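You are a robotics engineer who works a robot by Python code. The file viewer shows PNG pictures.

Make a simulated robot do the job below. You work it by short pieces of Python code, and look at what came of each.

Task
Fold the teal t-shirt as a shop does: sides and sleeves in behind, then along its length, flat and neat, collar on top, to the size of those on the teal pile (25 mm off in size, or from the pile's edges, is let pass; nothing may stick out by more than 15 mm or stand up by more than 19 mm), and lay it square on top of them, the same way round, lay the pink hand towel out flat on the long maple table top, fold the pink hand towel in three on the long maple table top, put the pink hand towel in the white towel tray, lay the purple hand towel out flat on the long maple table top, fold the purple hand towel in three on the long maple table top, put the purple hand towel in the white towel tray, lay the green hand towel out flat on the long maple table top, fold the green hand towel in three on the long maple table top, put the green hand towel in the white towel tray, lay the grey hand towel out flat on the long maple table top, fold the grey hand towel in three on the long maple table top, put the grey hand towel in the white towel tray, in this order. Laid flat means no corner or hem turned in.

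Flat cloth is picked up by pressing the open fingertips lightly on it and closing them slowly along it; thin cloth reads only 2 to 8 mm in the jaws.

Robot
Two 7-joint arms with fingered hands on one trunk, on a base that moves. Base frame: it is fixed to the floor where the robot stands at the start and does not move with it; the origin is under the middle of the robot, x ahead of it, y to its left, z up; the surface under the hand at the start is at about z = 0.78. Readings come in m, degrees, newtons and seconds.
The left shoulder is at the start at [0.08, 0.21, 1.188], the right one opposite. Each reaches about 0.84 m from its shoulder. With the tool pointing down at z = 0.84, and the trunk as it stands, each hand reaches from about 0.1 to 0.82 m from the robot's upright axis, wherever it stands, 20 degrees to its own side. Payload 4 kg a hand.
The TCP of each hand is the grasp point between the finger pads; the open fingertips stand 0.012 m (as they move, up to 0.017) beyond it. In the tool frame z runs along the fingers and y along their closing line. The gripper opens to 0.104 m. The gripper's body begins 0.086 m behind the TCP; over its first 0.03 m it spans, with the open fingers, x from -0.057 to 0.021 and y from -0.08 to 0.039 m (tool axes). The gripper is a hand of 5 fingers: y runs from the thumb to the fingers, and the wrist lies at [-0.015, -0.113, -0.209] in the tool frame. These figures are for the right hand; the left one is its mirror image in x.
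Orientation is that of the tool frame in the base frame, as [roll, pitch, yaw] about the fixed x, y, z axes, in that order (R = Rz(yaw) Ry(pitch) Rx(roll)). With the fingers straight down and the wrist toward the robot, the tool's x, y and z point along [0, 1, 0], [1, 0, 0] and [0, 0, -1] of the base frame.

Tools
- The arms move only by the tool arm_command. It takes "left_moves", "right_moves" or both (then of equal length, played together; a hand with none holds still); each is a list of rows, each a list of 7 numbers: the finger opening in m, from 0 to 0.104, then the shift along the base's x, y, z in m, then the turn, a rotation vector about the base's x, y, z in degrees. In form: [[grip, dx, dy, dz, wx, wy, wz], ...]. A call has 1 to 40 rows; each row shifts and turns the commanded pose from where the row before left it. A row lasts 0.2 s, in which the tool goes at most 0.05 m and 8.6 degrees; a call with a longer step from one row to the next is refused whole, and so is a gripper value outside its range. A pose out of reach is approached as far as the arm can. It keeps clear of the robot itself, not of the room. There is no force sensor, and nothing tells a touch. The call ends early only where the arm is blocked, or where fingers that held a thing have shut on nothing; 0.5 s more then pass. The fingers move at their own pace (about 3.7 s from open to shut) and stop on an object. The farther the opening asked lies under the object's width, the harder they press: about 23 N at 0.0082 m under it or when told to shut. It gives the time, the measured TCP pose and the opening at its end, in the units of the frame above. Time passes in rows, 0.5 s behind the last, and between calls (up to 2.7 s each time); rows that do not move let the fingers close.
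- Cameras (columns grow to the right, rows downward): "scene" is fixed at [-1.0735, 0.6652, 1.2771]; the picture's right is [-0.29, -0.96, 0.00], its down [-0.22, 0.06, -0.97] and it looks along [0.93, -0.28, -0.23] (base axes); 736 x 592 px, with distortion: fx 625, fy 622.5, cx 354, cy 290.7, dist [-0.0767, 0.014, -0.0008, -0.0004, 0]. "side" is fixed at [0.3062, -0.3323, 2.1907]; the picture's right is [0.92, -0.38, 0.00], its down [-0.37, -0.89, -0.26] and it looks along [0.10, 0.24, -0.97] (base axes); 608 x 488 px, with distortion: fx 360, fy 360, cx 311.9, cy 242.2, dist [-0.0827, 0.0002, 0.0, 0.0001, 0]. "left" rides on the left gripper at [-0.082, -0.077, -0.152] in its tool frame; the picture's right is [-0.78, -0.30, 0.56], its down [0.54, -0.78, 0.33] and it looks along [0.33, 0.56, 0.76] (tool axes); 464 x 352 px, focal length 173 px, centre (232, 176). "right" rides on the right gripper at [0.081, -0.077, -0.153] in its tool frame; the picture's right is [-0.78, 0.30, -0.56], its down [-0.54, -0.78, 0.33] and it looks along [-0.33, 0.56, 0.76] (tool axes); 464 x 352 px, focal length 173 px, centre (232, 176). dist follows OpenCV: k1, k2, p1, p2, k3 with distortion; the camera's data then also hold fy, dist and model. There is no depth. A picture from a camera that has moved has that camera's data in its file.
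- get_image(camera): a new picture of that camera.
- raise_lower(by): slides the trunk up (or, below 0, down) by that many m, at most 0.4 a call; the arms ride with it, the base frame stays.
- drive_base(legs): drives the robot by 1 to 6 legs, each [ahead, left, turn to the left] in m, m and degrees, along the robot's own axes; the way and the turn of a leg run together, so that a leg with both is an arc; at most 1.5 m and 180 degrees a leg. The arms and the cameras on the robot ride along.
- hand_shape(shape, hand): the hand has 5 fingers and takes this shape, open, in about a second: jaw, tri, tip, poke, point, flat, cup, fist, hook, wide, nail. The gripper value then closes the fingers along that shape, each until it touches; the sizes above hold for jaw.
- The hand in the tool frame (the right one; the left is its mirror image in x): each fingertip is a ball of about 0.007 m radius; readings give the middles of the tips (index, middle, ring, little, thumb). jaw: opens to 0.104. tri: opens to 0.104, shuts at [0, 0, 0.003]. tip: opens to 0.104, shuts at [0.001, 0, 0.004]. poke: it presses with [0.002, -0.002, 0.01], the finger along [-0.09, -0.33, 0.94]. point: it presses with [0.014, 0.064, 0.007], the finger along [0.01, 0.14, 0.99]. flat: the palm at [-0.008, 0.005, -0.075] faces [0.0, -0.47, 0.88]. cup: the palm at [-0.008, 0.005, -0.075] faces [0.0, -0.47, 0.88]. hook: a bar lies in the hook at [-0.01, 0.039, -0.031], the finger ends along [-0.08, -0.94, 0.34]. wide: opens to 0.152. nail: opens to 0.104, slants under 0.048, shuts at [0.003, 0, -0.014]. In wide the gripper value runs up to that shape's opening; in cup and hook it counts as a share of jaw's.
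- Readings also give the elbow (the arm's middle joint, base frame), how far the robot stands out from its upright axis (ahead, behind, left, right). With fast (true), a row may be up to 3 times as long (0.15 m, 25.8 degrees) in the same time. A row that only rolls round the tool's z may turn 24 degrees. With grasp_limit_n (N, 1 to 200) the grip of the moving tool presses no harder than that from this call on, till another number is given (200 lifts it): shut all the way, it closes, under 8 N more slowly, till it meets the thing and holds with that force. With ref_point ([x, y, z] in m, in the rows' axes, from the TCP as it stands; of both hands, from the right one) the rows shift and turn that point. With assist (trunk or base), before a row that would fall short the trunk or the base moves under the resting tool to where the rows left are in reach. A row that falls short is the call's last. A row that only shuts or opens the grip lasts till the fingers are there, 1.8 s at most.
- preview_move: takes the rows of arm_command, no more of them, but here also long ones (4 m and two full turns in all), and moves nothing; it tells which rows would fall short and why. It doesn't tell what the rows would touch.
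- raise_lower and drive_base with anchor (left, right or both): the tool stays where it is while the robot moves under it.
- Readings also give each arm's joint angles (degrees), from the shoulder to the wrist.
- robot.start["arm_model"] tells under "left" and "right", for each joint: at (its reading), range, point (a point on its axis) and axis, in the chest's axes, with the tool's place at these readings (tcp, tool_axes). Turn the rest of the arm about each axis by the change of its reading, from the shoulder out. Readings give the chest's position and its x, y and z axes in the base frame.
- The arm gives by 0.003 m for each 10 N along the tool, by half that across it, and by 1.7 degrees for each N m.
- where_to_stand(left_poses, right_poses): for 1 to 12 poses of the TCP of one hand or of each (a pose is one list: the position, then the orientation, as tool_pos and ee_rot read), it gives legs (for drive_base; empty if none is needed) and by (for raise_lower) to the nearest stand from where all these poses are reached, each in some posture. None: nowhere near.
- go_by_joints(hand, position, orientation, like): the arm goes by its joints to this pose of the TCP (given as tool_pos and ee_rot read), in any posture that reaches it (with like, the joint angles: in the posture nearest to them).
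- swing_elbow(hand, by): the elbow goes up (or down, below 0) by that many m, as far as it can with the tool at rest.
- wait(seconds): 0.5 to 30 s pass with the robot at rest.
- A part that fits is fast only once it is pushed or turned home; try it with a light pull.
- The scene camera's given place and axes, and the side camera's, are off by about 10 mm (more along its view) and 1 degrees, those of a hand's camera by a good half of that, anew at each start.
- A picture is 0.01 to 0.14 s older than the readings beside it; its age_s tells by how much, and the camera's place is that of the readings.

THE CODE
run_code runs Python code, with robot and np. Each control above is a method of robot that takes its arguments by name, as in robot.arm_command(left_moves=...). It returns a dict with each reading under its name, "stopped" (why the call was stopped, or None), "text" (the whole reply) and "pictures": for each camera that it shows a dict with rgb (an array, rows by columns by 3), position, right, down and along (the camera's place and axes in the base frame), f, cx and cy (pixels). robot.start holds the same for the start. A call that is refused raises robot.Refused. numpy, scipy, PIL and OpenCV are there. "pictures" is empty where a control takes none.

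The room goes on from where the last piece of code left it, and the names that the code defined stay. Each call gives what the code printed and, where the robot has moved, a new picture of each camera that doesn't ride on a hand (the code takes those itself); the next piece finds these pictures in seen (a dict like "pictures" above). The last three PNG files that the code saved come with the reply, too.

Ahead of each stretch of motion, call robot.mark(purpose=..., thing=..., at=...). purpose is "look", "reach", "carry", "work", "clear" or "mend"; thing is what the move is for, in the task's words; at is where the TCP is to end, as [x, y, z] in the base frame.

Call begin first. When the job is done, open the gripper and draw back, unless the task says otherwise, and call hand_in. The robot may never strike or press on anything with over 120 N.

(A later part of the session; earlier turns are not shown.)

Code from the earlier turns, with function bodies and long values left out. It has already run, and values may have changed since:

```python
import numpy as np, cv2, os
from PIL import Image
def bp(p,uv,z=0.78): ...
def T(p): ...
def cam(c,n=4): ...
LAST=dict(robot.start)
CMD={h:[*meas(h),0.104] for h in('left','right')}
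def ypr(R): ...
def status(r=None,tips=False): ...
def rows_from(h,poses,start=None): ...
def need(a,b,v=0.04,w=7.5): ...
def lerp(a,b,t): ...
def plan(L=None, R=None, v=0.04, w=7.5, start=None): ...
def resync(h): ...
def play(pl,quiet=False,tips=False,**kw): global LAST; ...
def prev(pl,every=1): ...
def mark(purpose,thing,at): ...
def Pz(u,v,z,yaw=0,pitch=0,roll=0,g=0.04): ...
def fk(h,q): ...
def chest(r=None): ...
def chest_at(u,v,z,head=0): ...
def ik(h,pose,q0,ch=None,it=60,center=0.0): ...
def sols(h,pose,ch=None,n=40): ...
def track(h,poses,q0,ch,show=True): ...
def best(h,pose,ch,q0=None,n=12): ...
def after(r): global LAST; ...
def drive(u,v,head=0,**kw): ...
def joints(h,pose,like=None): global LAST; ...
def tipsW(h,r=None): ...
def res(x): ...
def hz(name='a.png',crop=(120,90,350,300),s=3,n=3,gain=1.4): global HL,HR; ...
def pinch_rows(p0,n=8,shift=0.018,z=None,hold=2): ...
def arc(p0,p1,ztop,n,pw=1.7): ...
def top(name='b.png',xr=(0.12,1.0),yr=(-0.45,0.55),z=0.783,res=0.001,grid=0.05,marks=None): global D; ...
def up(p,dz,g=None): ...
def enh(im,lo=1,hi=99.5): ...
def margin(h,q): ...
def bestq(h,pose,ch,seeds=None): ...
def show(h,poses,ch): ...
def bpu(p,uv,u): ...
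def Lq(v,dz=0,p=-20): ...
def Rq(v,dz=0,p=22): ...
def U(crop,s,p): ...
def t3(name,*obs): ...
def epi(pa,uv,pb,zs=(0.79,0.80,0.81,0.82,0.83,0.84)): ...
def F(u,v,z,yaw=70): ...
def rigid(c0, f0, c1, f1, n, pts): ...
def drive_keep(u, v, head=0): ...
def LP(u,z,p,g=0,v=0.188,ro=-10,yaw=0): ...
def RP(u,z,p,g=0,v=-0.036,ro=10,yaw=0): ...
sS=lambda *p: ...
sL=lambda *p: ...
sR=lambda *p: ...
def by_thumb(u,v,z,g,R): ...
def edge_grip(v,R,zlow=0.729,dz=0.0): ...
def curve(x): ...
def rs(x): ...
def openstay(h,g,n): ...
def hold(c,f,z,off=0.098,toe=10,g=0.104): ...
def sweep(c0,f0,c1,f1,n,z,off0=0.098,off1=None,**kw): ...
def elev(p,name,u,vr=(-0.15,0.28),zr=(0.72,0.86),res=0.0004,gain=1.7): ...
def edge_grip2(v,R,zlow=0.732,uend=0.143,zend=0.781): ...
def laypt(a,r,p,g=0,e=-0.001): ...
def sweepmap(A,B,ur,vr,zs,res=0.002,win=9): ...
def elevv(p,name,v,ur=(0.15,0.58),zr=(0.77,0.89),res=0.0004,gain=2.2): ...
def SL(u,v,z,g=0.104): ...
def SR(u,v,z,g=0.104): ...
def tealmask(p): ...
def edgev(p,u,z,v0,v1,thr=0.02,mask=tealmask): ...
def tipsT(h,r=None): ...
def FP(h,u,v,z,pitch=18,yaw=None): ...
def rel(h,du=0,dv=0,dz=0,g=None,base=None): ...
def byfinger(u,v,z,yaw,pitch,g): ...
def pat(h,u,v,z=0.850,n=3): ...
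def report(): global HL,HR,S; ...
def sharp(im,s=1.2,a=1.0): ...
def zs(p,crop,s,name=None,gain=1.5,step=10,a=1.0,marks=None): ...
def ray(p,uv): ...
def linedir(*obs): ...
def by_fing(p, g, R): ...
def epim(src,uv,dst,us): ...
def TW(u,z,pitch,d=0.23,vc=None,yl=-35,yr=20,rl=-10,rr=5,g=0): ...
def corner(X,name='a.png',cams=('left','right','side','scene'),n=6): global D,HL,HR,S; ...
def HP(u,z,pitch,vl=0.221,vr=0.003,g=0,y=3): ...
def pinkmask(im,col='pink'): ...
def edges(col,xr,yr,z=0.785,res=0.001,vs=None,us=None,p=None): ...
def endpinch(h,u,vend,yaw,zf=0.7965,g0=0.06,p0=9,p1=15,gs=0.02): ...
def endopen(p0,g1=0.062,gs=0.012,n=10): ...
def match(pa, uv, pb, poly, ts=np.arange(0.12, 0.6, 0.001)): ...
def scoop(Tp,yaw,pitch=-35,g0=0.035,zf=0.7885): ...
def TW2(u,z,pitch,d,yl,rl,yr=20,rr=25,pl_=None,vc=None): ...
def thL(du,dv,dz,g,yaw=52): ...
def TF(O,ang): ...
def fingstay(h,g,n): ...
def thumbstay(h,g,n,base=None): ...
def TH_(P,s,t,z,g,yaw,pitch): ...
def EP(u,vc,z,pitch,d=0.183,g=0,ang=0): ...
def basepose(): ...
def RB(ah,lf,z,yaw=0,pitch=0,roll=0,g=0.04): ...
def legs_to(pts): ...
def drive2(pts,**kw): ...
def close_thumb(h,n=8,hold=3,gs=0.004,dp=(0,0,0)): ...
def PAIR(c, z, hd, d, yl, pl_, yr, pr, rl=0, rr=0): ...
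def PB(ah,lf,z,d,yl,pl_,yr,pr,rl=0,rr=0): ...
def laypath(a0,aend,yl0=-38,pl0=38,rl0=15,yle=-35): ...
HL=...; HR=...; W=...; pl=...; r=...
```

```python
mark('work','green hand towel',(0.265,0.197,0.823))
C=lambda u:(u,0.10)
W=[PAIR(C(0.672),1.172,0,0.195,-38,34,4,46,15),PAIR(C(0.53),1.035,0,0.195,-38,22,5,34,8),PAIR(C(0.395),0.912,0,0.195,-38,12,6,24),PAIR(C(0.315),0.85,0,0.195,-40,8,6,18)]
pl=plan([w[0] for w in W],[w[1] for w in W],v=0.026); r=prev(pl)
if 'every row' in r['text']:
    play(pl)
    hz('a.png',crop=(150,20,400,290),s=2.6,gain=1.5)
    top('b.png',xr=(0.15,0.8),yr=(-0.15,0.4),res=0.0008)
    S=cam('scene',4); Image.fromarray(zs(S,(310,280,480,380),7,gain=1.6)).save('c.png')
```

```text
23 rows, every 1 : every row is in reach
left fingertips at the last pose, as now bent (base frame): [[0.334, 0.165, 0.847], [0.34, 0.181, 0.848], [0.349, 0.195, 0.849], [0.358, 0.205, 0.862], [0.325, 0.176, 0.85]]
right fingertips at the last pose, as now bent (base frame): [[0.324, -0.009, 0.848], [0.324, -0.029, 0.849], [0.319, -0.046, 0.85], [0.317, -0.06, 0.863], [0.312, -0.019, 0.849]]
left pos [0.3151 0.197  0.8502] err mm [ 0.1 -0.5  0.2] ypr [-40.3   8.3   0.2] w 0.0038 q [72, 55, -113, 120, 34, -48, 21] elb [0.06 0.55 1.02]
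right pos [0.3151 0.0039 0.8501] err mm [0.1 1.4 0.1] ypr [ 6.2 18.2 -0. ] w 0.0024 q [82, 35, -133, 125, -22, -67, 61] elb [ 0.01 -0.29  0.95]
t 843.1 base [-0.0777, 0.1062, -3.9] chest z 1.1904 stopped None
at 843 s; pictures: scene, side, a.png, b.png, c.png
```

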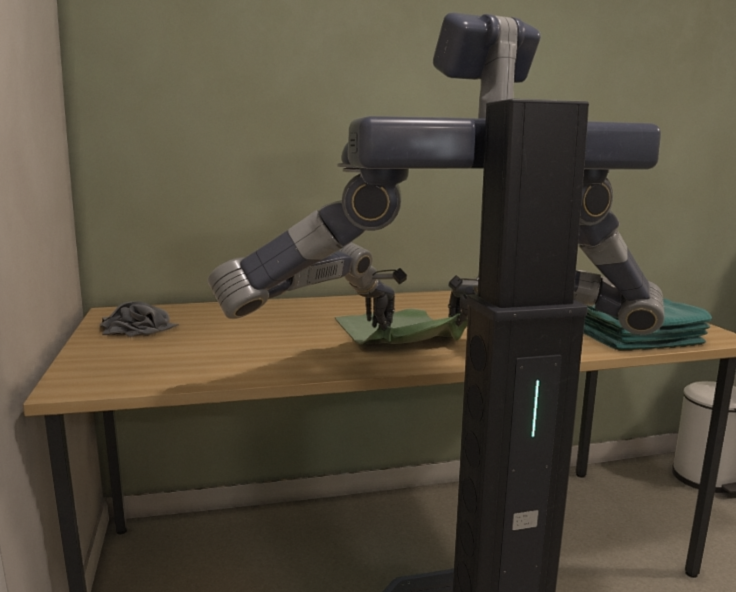

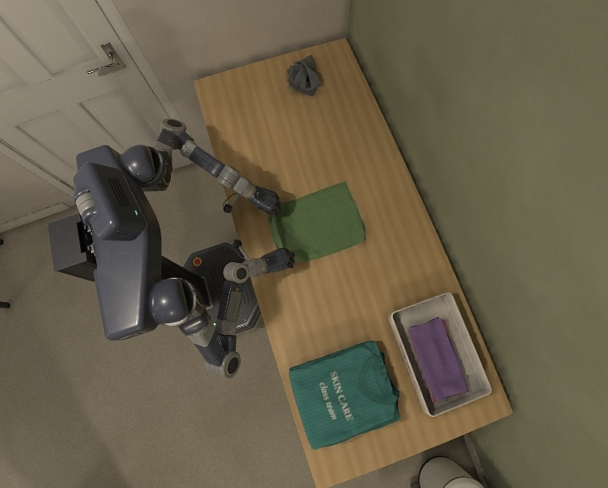

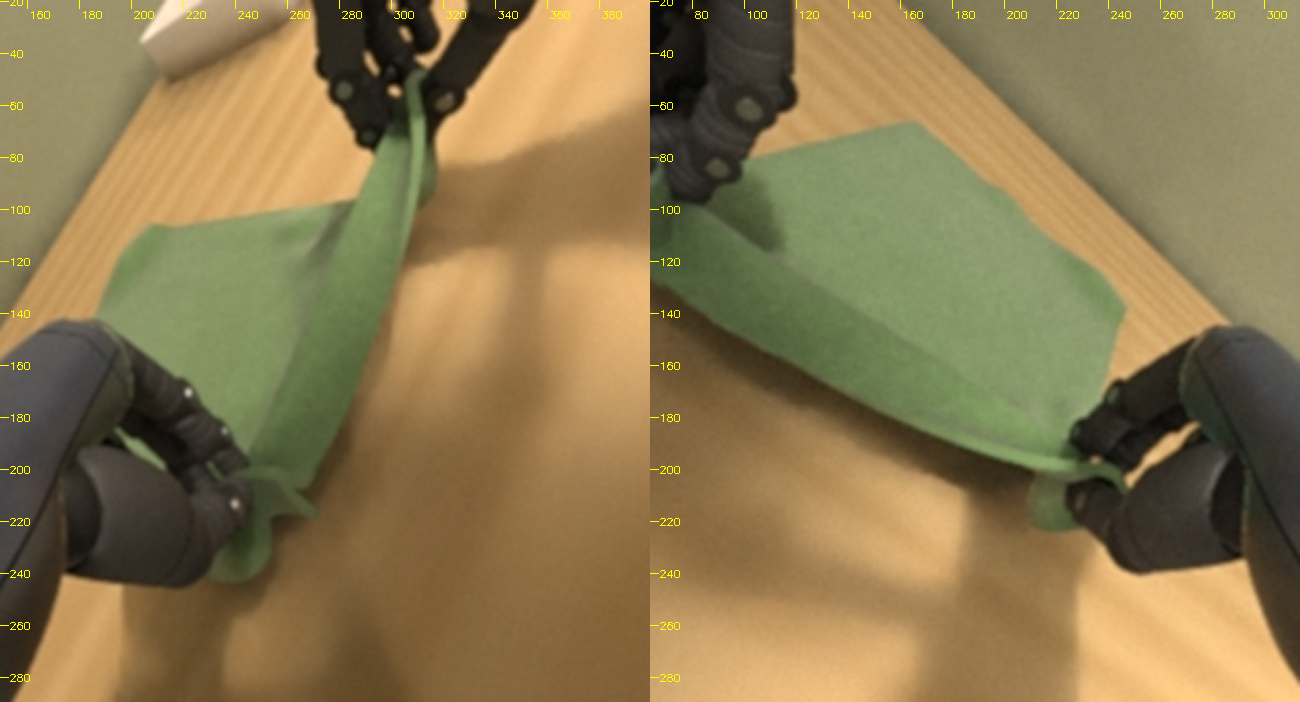

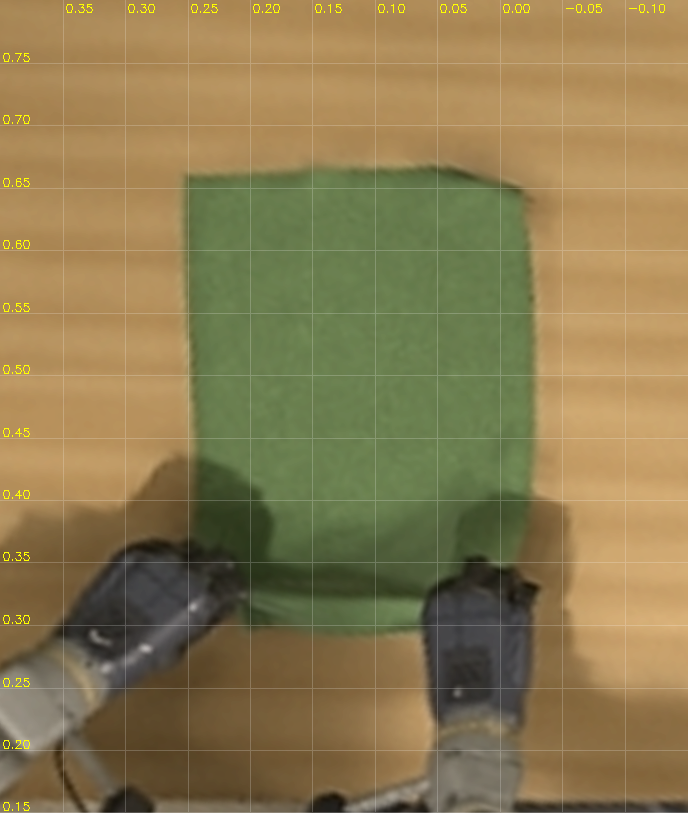

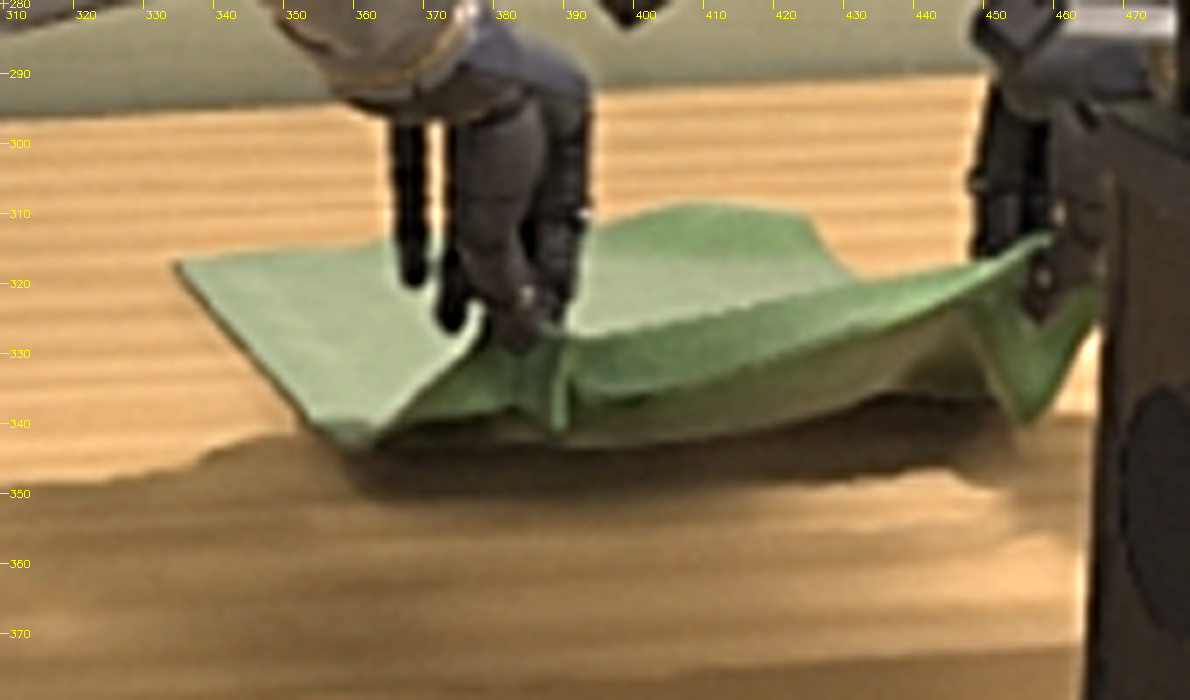

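```python
W=[PAIR(C(0.27),0.84,0,0.196,-42,7,8,15),PAIR(C(0.232),0.83,0,0.196,-44,6,10,12)]
pl=plan([w[0] for w in W],[w[1] for w in W],v=0.018); r=prev(pl)
if 'every row' in r['text']:
    play(pl)
    hz('a.png',crop=(150,20,400,290),s=2.6,gain=1.5)
    top('b.png',xr=(0.12,0.75),yr=(-0.15,0.4),res=0.0008)
    S=cam('scene',4); Image.fromarray(zs(S,(310,280,480,380),7,gain=1.6)).save('c.png')
```

```text
6 rows, every 1 : every row is in reach
left fingertips at the last pose, as now bent (base frame): [[0.25, 0.17, 0.826], [0.257, 0.185, 0.828], [0.267, 0.199, 0.83], [0.278, 0.208, 0.843], [0.242, 0.182, 0.83]]
right fingertips at the last pose, as now bent (base frame): [[0.24, -0.003, 0.828], [0.242, -0.023, 0.829], [0.239, -0.041, 0.83], [0.238, -0.055, 0.843], [0.23, -0.015, 0.829]]
left pos [0.2317 0.1979 0.8302] err mm [-0.3 -0.1  0.2] ypr [-44.3   5.9   0. ] w 0.0038 q [85, 56, -132, 129, 23, -45, 22] elb [0.   0.57 1.03]
right pos [0.2313 0.0032 0.8304] err mm [-0.7  1.2  0.4] ypr [ 9.9 11.9  0. ] w 0.0024 q [68, 51, -147, 132, -24, -78, 85] elb [ 0.08 -0.34  1.01]
t 844.9 base [-0.0777, 0.1062, -3.9] chest z 1.1904 stopped None
at 845 s; pictures: scene, side, a.png, b.png, c.png
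```

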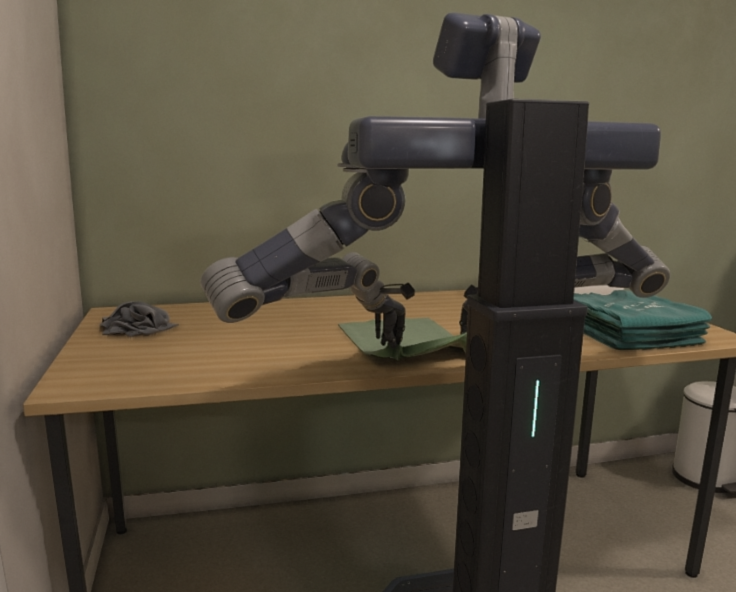

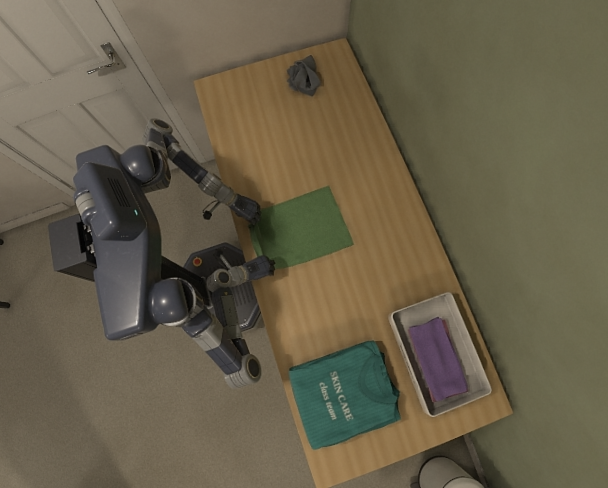

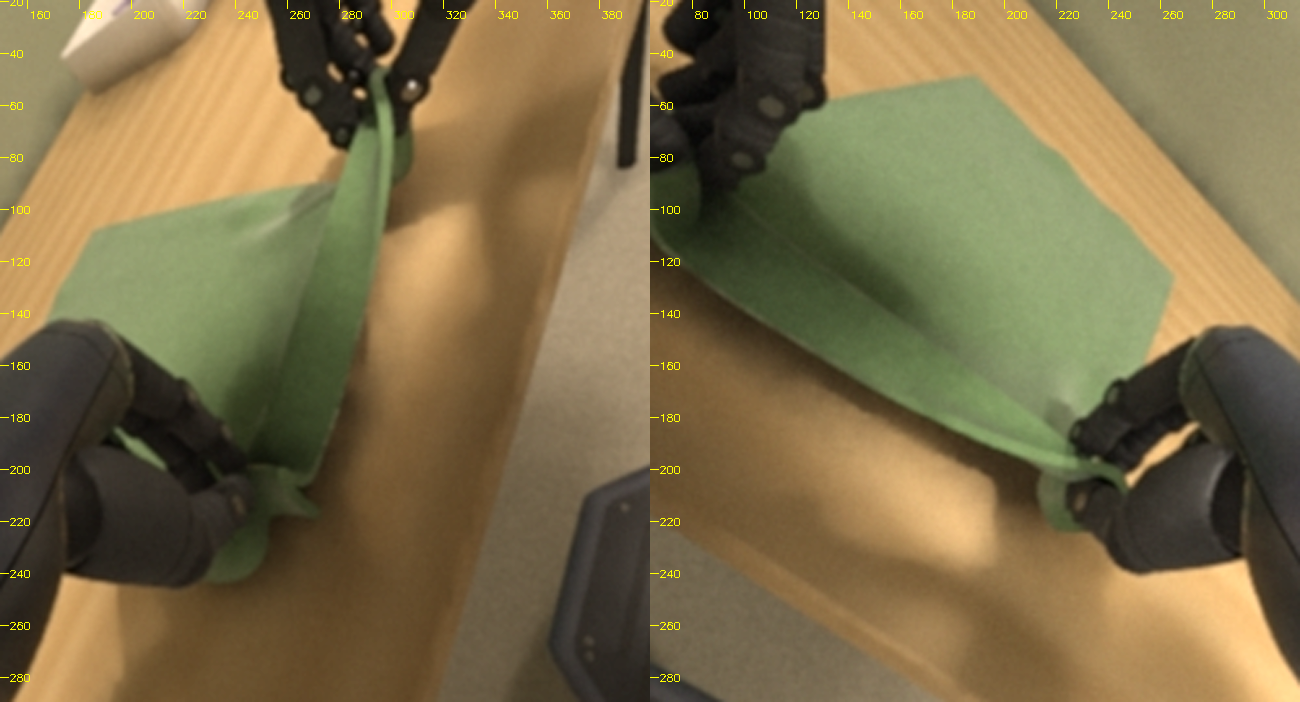

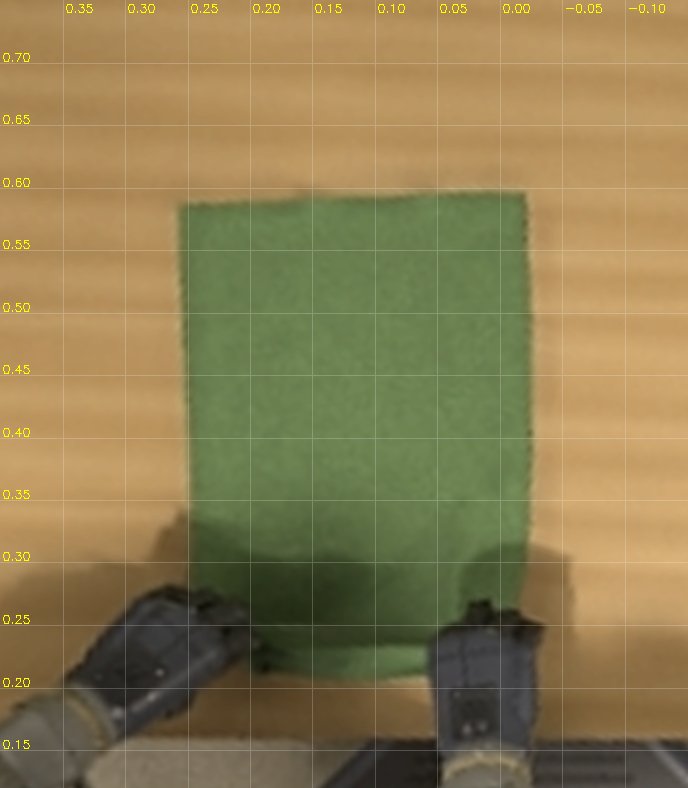

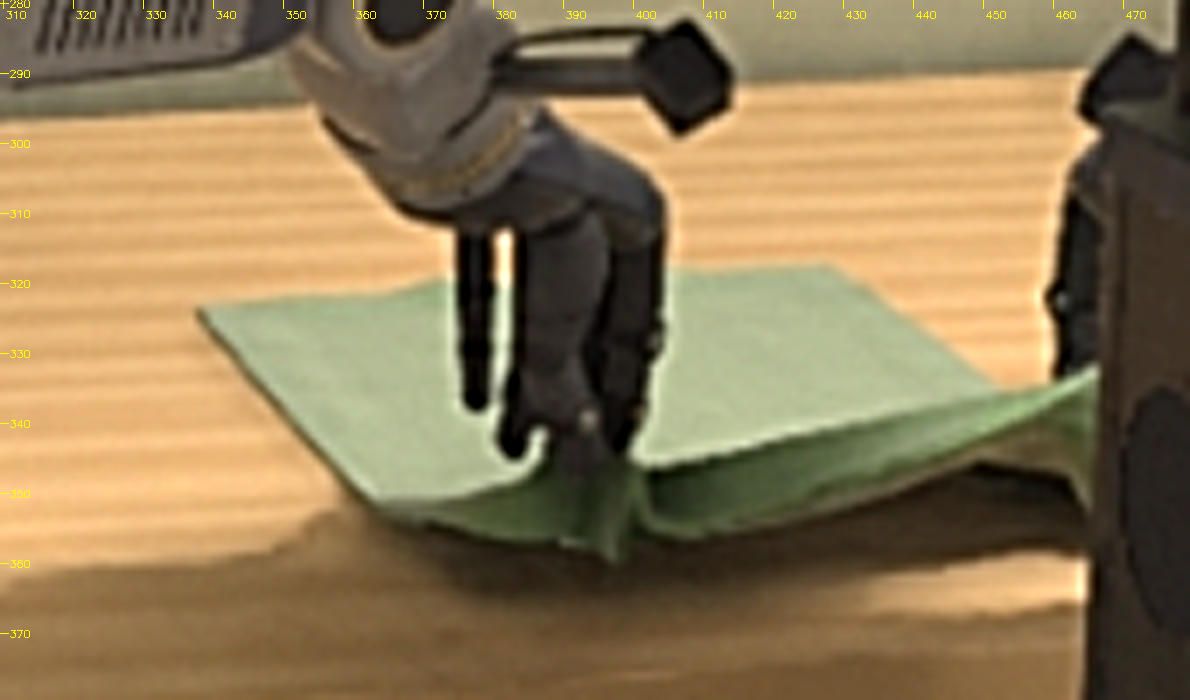

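```python
mark('clear','green hand towel',(0.24,0.26,0.85))
L=[rel('left',-0.006,0.007,0,0.02),rel('left',-0.014,0.02,0.004,0.045),rel('left',-0.005,0.06,0.02,0.045)]
R=[rel('right',-0.006,-0.004,0,0.02),rel('right',-0.016,-0.02,0,0.045),rel('right',-0.018,-0.068,0.004,0.045)]
pl=plan(L,R,v=[0.003,0.005,0.01]); r=prev(pl)
if 'every row' in r['text']:
    play(pl)
    hz('a.png',crop=(150,60,400,330),s=2.6,gain=1.5)
    top('b.png',xr=(0.12,0.75),yr=(-0.15,0.4),res=0.0008)
    S=cam('scene',4); Image.fromarray(zs(S,(310,290,480,390),7,gain=1.6)).save('c.png')
```

```text
13 rows, every 1 : right hand would fall short: row 5, 6, 7, 8, 9, 10, 11, 12, 13 (row 5: joint 3 at its end (1 is at the shoulder); short by 0.006 m and 0.0 degrees; another posture of the arm reaches the last pose; with assist the robot looks for a place from which the rows are in reach)
left fingertips at the last pose, as now bent (base frame): [[0.249, 0.23, 0.846], [0.256, 0.245, 0.848], [0.266, 0.259, 0.85], [0.276, 0.269, 0.863], [0.241, 0.243, 0.85]]
right fingertips at the last pose, as now bent (base frame): [[0.218, -0.07, 0.832], [0.22, -0.09, 0.833], [0.216, -0.108, 0.834], [0.216, -0.122, 0.847], [0.207, -0.081, 0.833]]
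at 845 s; pictures: scene, side
```

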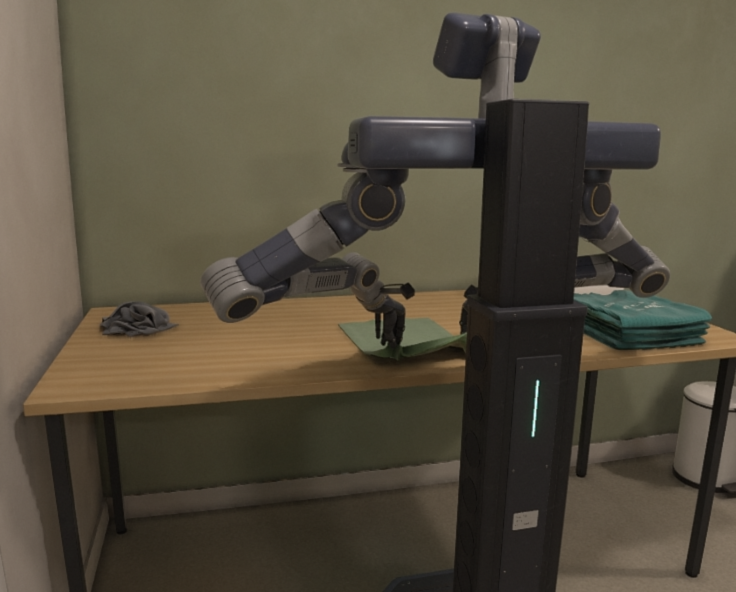

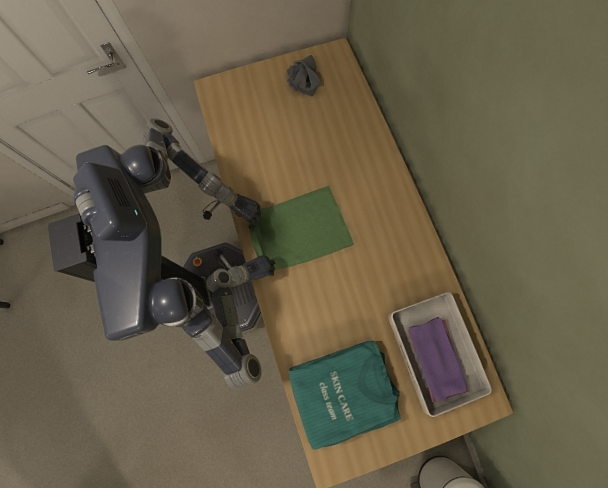

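```python
R=[Pz(0.227,-0.002,0.83,yaw=13,pitch=9,roll=4,g=0.02),Pz(0.219,-0.02,0.83,yaw=20,pitch=6,roll=10,g=0.045),Pz(0.22,-0.07,0.834,yaw=22,pitch=4,roll=12,g=0.045)]
pl=plan(L,R,v=[0.003,0.005,0.01]); r=prev(pl)
if 'every row' in r['text']:
    play(pl)
    hz('a.png',crop=(150,60,400,330),s=2.6,gain=1.5)
    top('b.png',xr=(0.12,0.75),yr=(-0.15,0.4),res=0.0008)
    S=cam('scene',4); Image.fromarray(zs(S,(310,290,480,390),7,gain=1.6)).save('c.png')
```

```text
14 rows, every 1 : every row is in reach
left fingertips at the last pose, as now bent (base frame): [[0.249, 0.231, 0.847], [0.256, 0.245, 0.848], [0.266, 0.259, 0.85], [0.276, 0.269, 0.863], [0.24, 0.243, 0.85]]
right fingertips at the last pose, as now bent (base frame): [[0.22, -0.072, 0.832], [0.227, -0.091, 0.829], [0.227, -0.109, 0.827], [0.233, -0.124, 0.837], [0.213, -0.086, 0.834]]
left pos [0.2271 0.258  0.8503] err mm [ 0.1 -0.   0.3] ypr [-44.2   5.7   0. ] w 0.043 q [90, 75, -131, 132, 37, -31, 18] elb [-0.02  0.6   1.12]
right pos [ 0.22   -0.0703  0.8335] err mm [-0.  -0.3 -0.5] ypr [21.8  3.8 11.9] w 0.0448 q [81, 87, -144, 130, -4, -25, 88] elb [ 0.03 -0.41  1.19]
t 848.8 base [-0.0777, 0.1062, -3.9] chest z 1.1904 stopped None
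at 849 s; pictures: scene, side, a.png, b.png, c.png
```

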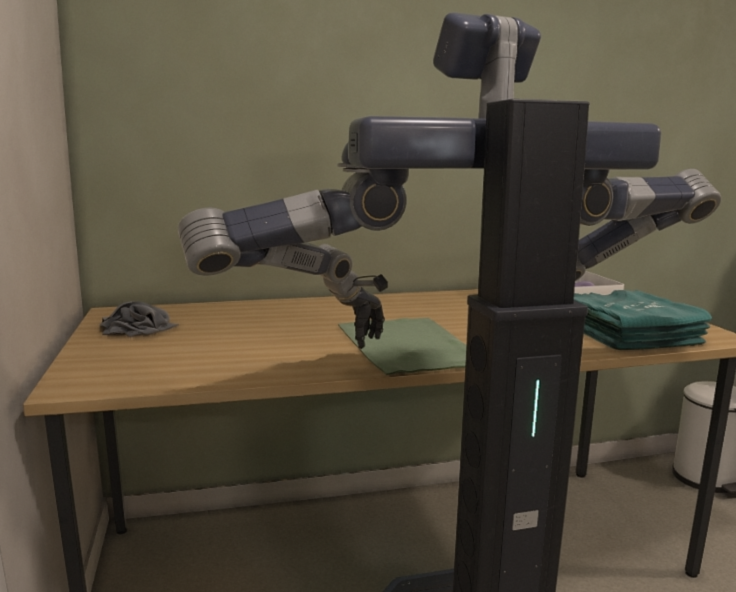

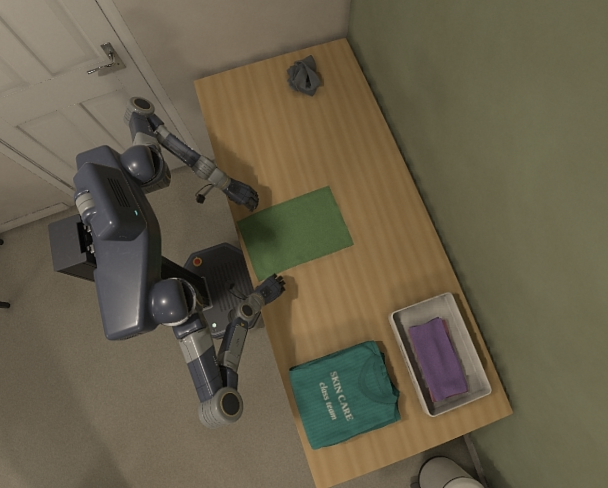

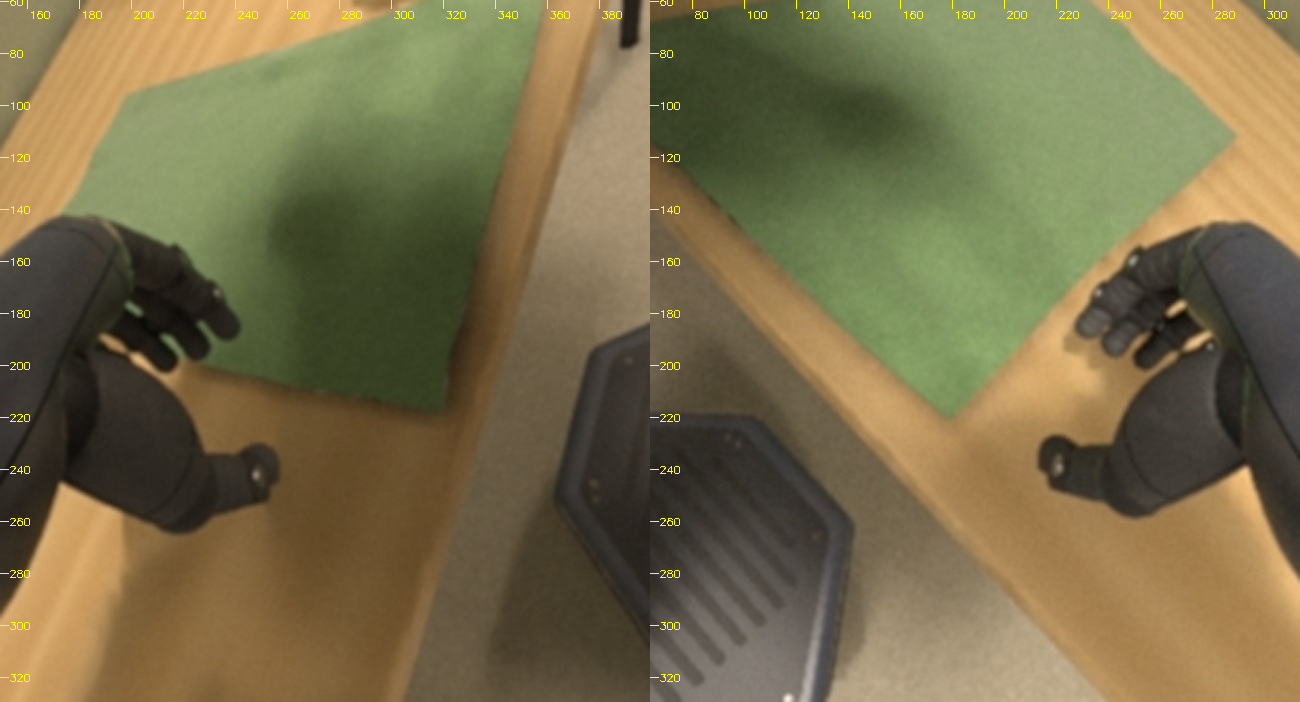

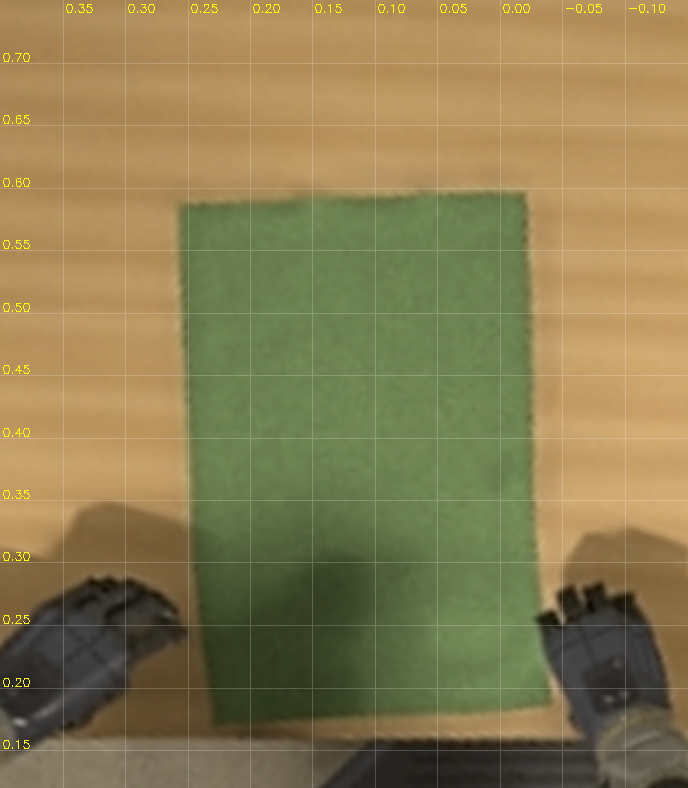

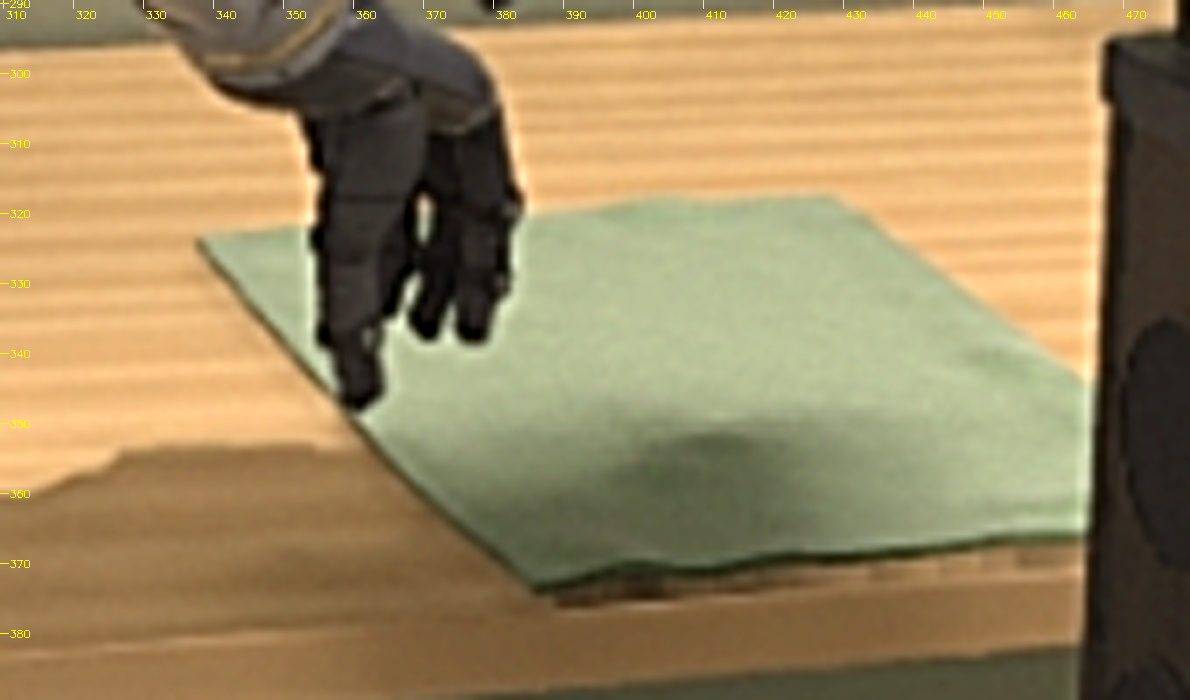

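```python
PH,stH=TF((0.5915,0.1185),2.4)
mark('reach','green hand towel',PH(-0.0325,0.112,0.7925)[0])
L=[Pz(0.30,0.255,0.875,yaw=-30,pitch=8,g=0.045),Pz(0.46,0.24,0.868,yaw=-6,pitch=5,g=0.045),PH(-0.045,0.112,0.835,-2,3,0.045),PH(-0.0325,0.112,0.807,-2,3,0.045)]
R=[Pz(0.30,-0.055,0.872,yaw=15,pitch=4,roll=7,g=0.045),Pz(0.47,-0.01,0.868,yaw=6,pitch=3,roll=1,g=0.045),PH(-0.045,-0.112,0.835,2,3,0.045),PH(-0.0325,-0.112,0.807,2,3,0.045)]
pl=plan(L,R,v=[0.03,0.04,0.03,0.015]); r=prev(pl)
if 'every row' in r['text']:
    play(pl,tips=True)
    hz('a.png',crop=(170,130,330,290),s=4)
    for h in('left','right'): print(stH(tipsT(h)).round(4).tolist())
```

```text
14 rows, every 1 : every row is in reach
left fingertips at the last pose, as now bent (base frame): [[0.597, 0.186, 0.805], [0.598, 0.203, 0.805], [0.599, 0.219, 0.809], [0.601, 0.235, 0.821], [0.538, 0.197, 0.803]]
right fingertips at the last pose, as now bent (base frame): [[0.592, -0.025, 0.805], [0.593, -0.042, 0.805], [0.593, -0.059, 0.809], [0.594, -0.074, 0.821], [0.532, -0.032, 0.803]]
left pos [0.5534 0.2295 0.8066] err mm [-0.9  0.5 -0.4] ypr [ 0.4  3.  -0.1] w 0.043 q [29, 57, -82, 70, 27, -56, 51] elb [0.21 0.45 1.02]
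   tips [[-0.0069, 0.0295, 0.0038], [0.0108, 0.0308, 0.0036], [0.0266, 0.0303, -0.0005], [0.0433, 0.0322, -0.012], [0.0015, -0.0294, 0.0028]] low z [0.7974 0.7976 0.8016 0.8132 0.7953]
right pos [0.564  0.0042 0.807 ] err mm [ 0.2 -1.   0. ] ypr [4.6 3.2 0. ] w 0.0448 q [18, 85, -122, 65, 52, -36, 75] elb [ 0.28 -0.22  1.17]
   tips [[0.006, 0.03, 0.0044], [-0.011, 0.0307, 0.0035], [-0.0283, 0.0305, 0.0], [-0.0435, 0.0317, -0.0116], [-0.0001, -0.0311, 0.0031]] low z [0.7973 0.7982 0.8017 0.8134 0.7952]
t 852.1 base [-0.0777, 0.1062, -3.9] chest z 1.1891 stopped None
[[-0.004, 0.1046], [-0.0021, 0.1222], [-0.0023, 0.138], [-0.0004, 0.1547], [-0.0625, 0.115]]
[[-0.0024, -0.1059], [-0.0011, -0.1228], [-0.0008, -0.1401], [0.0004, -0.1553], [-0.0632, -0.1143]]
at 852 s; pictures: scene, side, a.png
```

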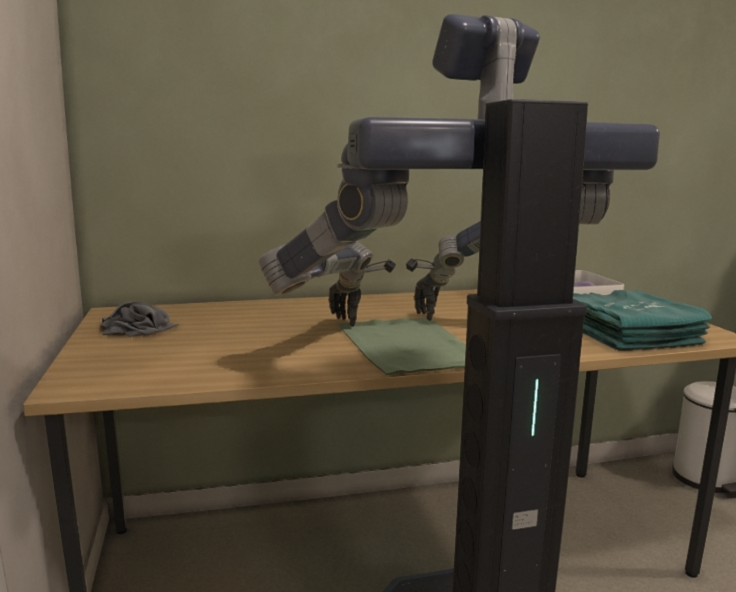

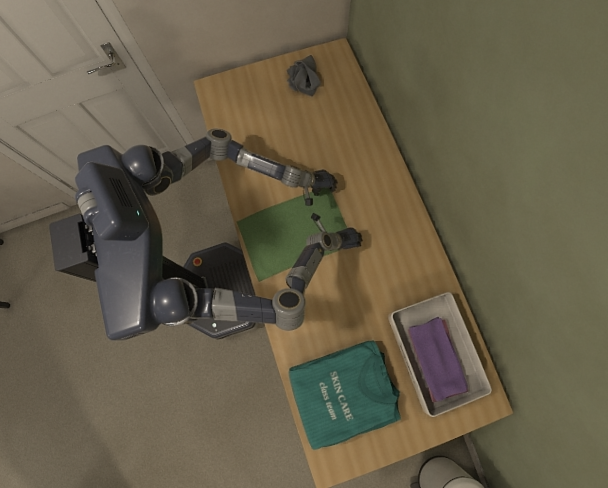

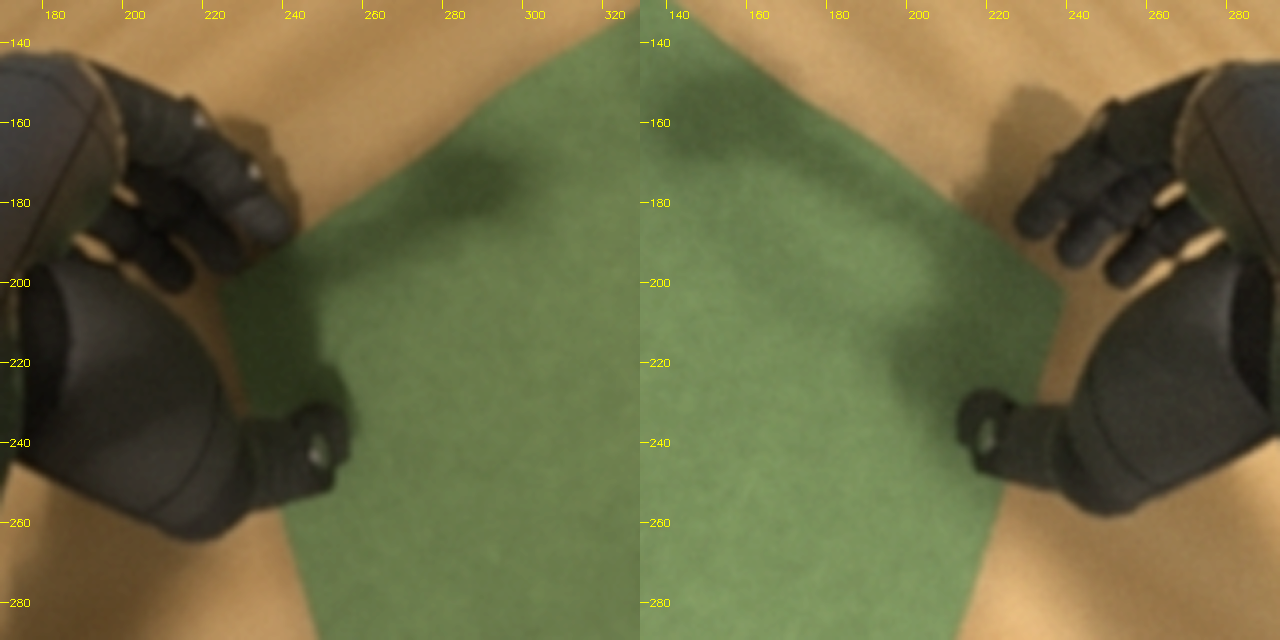

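```python
eL=stH(T(bp(HL,(244,189),0.781))[0]); eR=stH(T(bp(HR,(223,189),0.781))[0]); print(eL,eR,stH(T(bp(HL,(223,201),0.781))[0]),stH(T(bp(HR,(240,202),0.781))[0]))
mark('work','green hand towel',PH(-0.05,0.112,0.7925)[0])
PL=PH(eL[0]-0.0335,0.112,0.7927,-2,3,0.045); PR=PH(eR[0]-0.0335,-0.111,0.7923,2,3,0.045)
L=[PL]+pinch_rows(PL,n=9,shift=-0.015,hold=3); R=[PR]+pinch_rows(PR,n=9,shift=-0.015,hold=3)
play(plan(L,R,v=0.008),tips=True)
hz('a.png',crop=(170,130,330,290),s=4,gain=1.8)
top('b.png',xr=(0.12,0.7),yr=(-0.1,0.35),res=0.0006)
```

```text
[-0.00018929  0.10747258] [-0.00154184 -0.10650948] [0.0025301  0.14158126] [-0.00314736 -0.13673144]
left pos [0.5371 0.2284 0.7946] err mm [-1.1 -0.5  1.9] ypr [ 0.4  3.2 -0.2] w 0.0091 q [31, 55, -84, 72, 24, -56, 53] elb [0.2  0.45 1.02]
   tips [[-0.0043, 0.0152, 0.0035], [0.011, 0.0144, 0.0038], [0.0271, 0.007, -0.0004], [0.042, 0.0087, -0.0125], [-0.0024, 0.0016, -0.0011]] low z [0.785  0.7846 0.7883 0.8004 0.7888]
right pos [0.5463 0.0053 0.7949] err mm [0.1 0.3 2.6] ypr [4.6 3.5 0.1] w 0.0053 q [20, 82, -122, 68, 45, -37, 80] elb [ 0.27 -0.22  1.16]
   tips [[0.0051, 0.0115, 0.0036], [-0.0112, 0.0086, 0.0024], [-0.0279, 0.0046, 0.0], [-0.0426, 0.0069, -0.0119], [0.0022, -0.0009, -0.0014]] low z [0.785  0.786  0.7881 0.8001 0.7892]
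t 855.4 base [-0.0778, 0.1062, -3.9] chest z 1.1903 stopped None
at 856 s; pictures: scene, side, a.png, b.png
```

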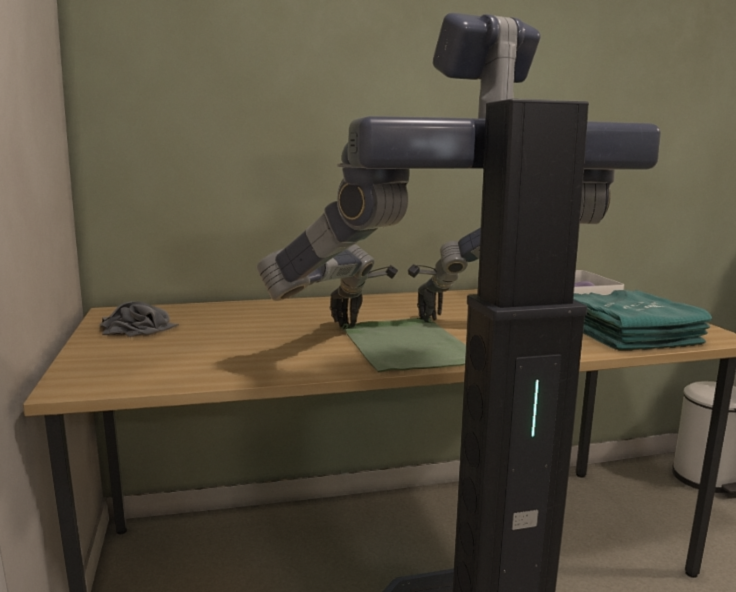

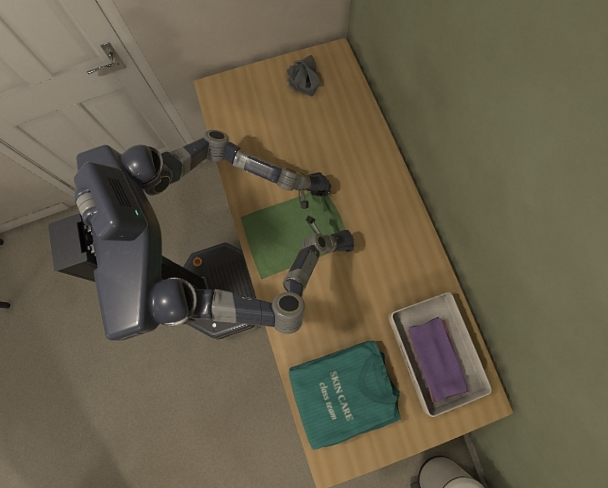

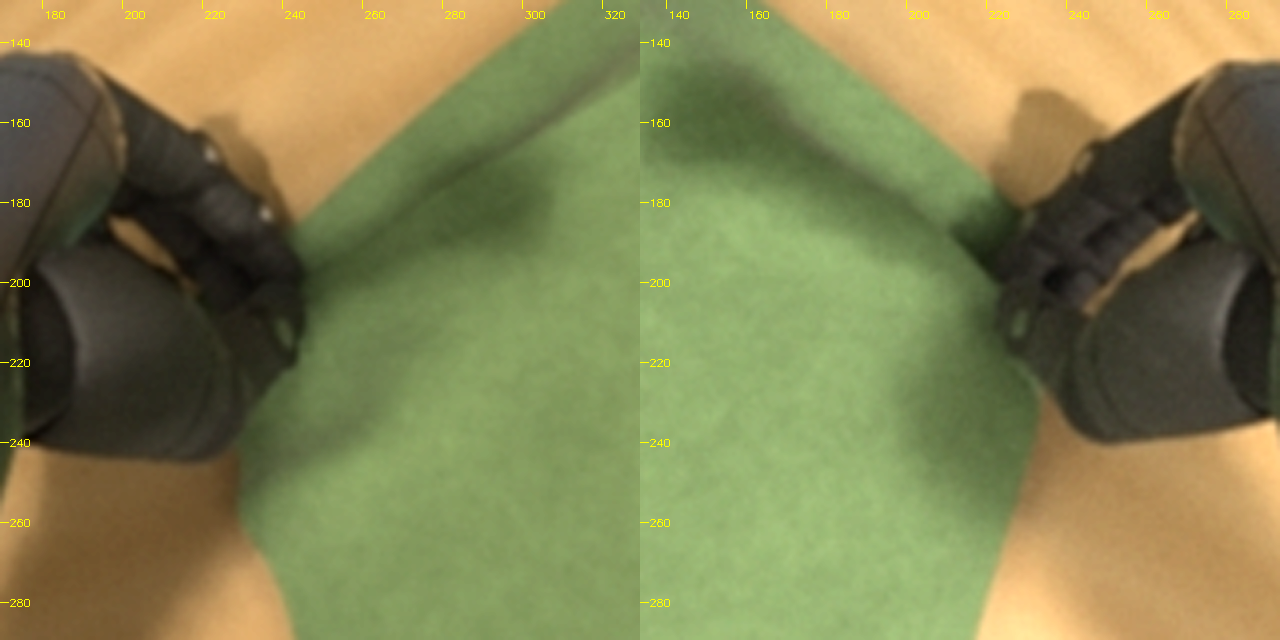

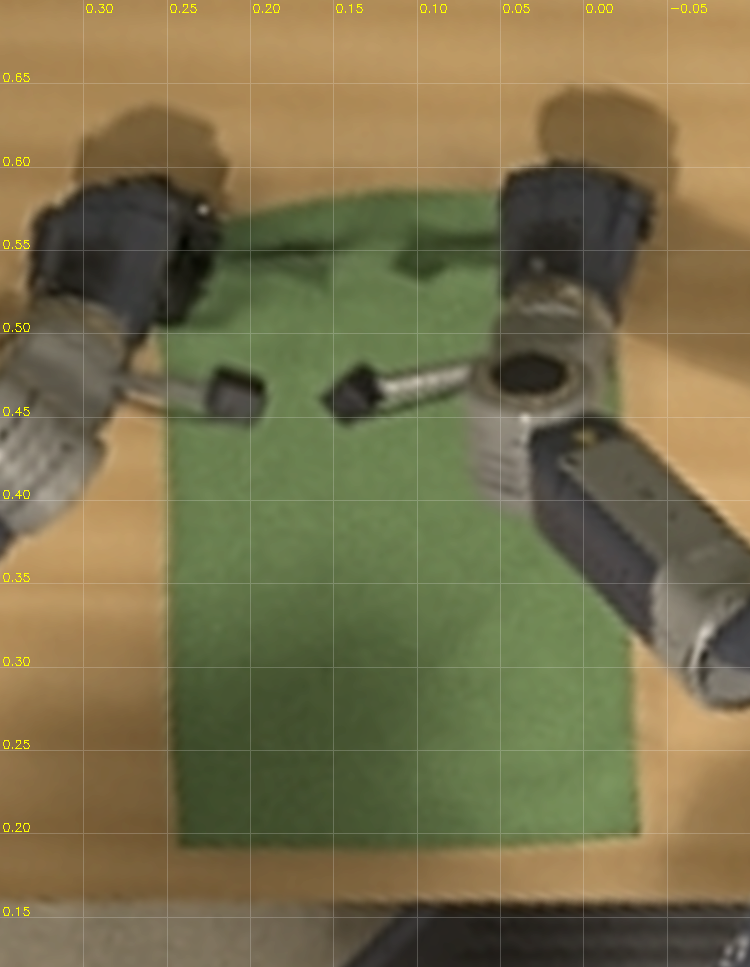

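```python
PF,stF=TF((0.1935,0.105),1.9)
print(stF(CMD['left'][0]),stF(CMD['right'][0]))
L=[PF(0.345,0.112,0.815,-2,4),PF(0.337,0.112,0.833,-2,7)];R=[PF(0.346,-0.111,0.815,2,4),PF(0.338,-0.111,0.833,2,7)]
play(plan(L,R,v=0.009),tips=True)
hz('a.png',crop=(170,130,330,290),s=4,gain=1.8)
```

```text
[0.34856854 0.11239122] [ 0.34917119 -0.11165904]
left pos [0.5255 0.2278 0.8329] err mm [-1.1 -0.3 -0.1] ypr [-0.1  7.  -0.1] w 0.0063 q [35, 55, -84, 82, 20, -60, 55] elb [0.18 0.47 1.02]
   tips [[-0.0041, 0.014, 0.0045], [0.0105, 0.0113, 0.0035], [0.0267, 0.0065, 0.0001], [0.0418, 0.0078, -0.0121], [-0.0029, -0.0001, -0.0011]] low z [0.8231 0.8238 0.8265 0.8388 0.827 ]
right pos [0.5343 0.0049 0.8331] err mm [-0.7 -0.3  0.1] ypr [4.  7.1 0.1] w 0.0053 q [24, 86, -120, 78, 38, -42, 88] elb [ 0.26 -0.24  1.18]
   tips [[0.0059, 0.0121, 0.0045], [-0.0112, 0.0086, 0.0024], [-0.0279, 0.0046, 0.0], [-0.0426, 0.0061, -0.0127], [0.0022, -0.0009, -0.0014]] low z [0.8231 0.8248 0.8266 0.8394 0.8274]
t 857.4 base [-0.0777, 0.1062, -3.9] chest z 1.191 stopped None
at 857 s; pictures: scene, side, a.png
```

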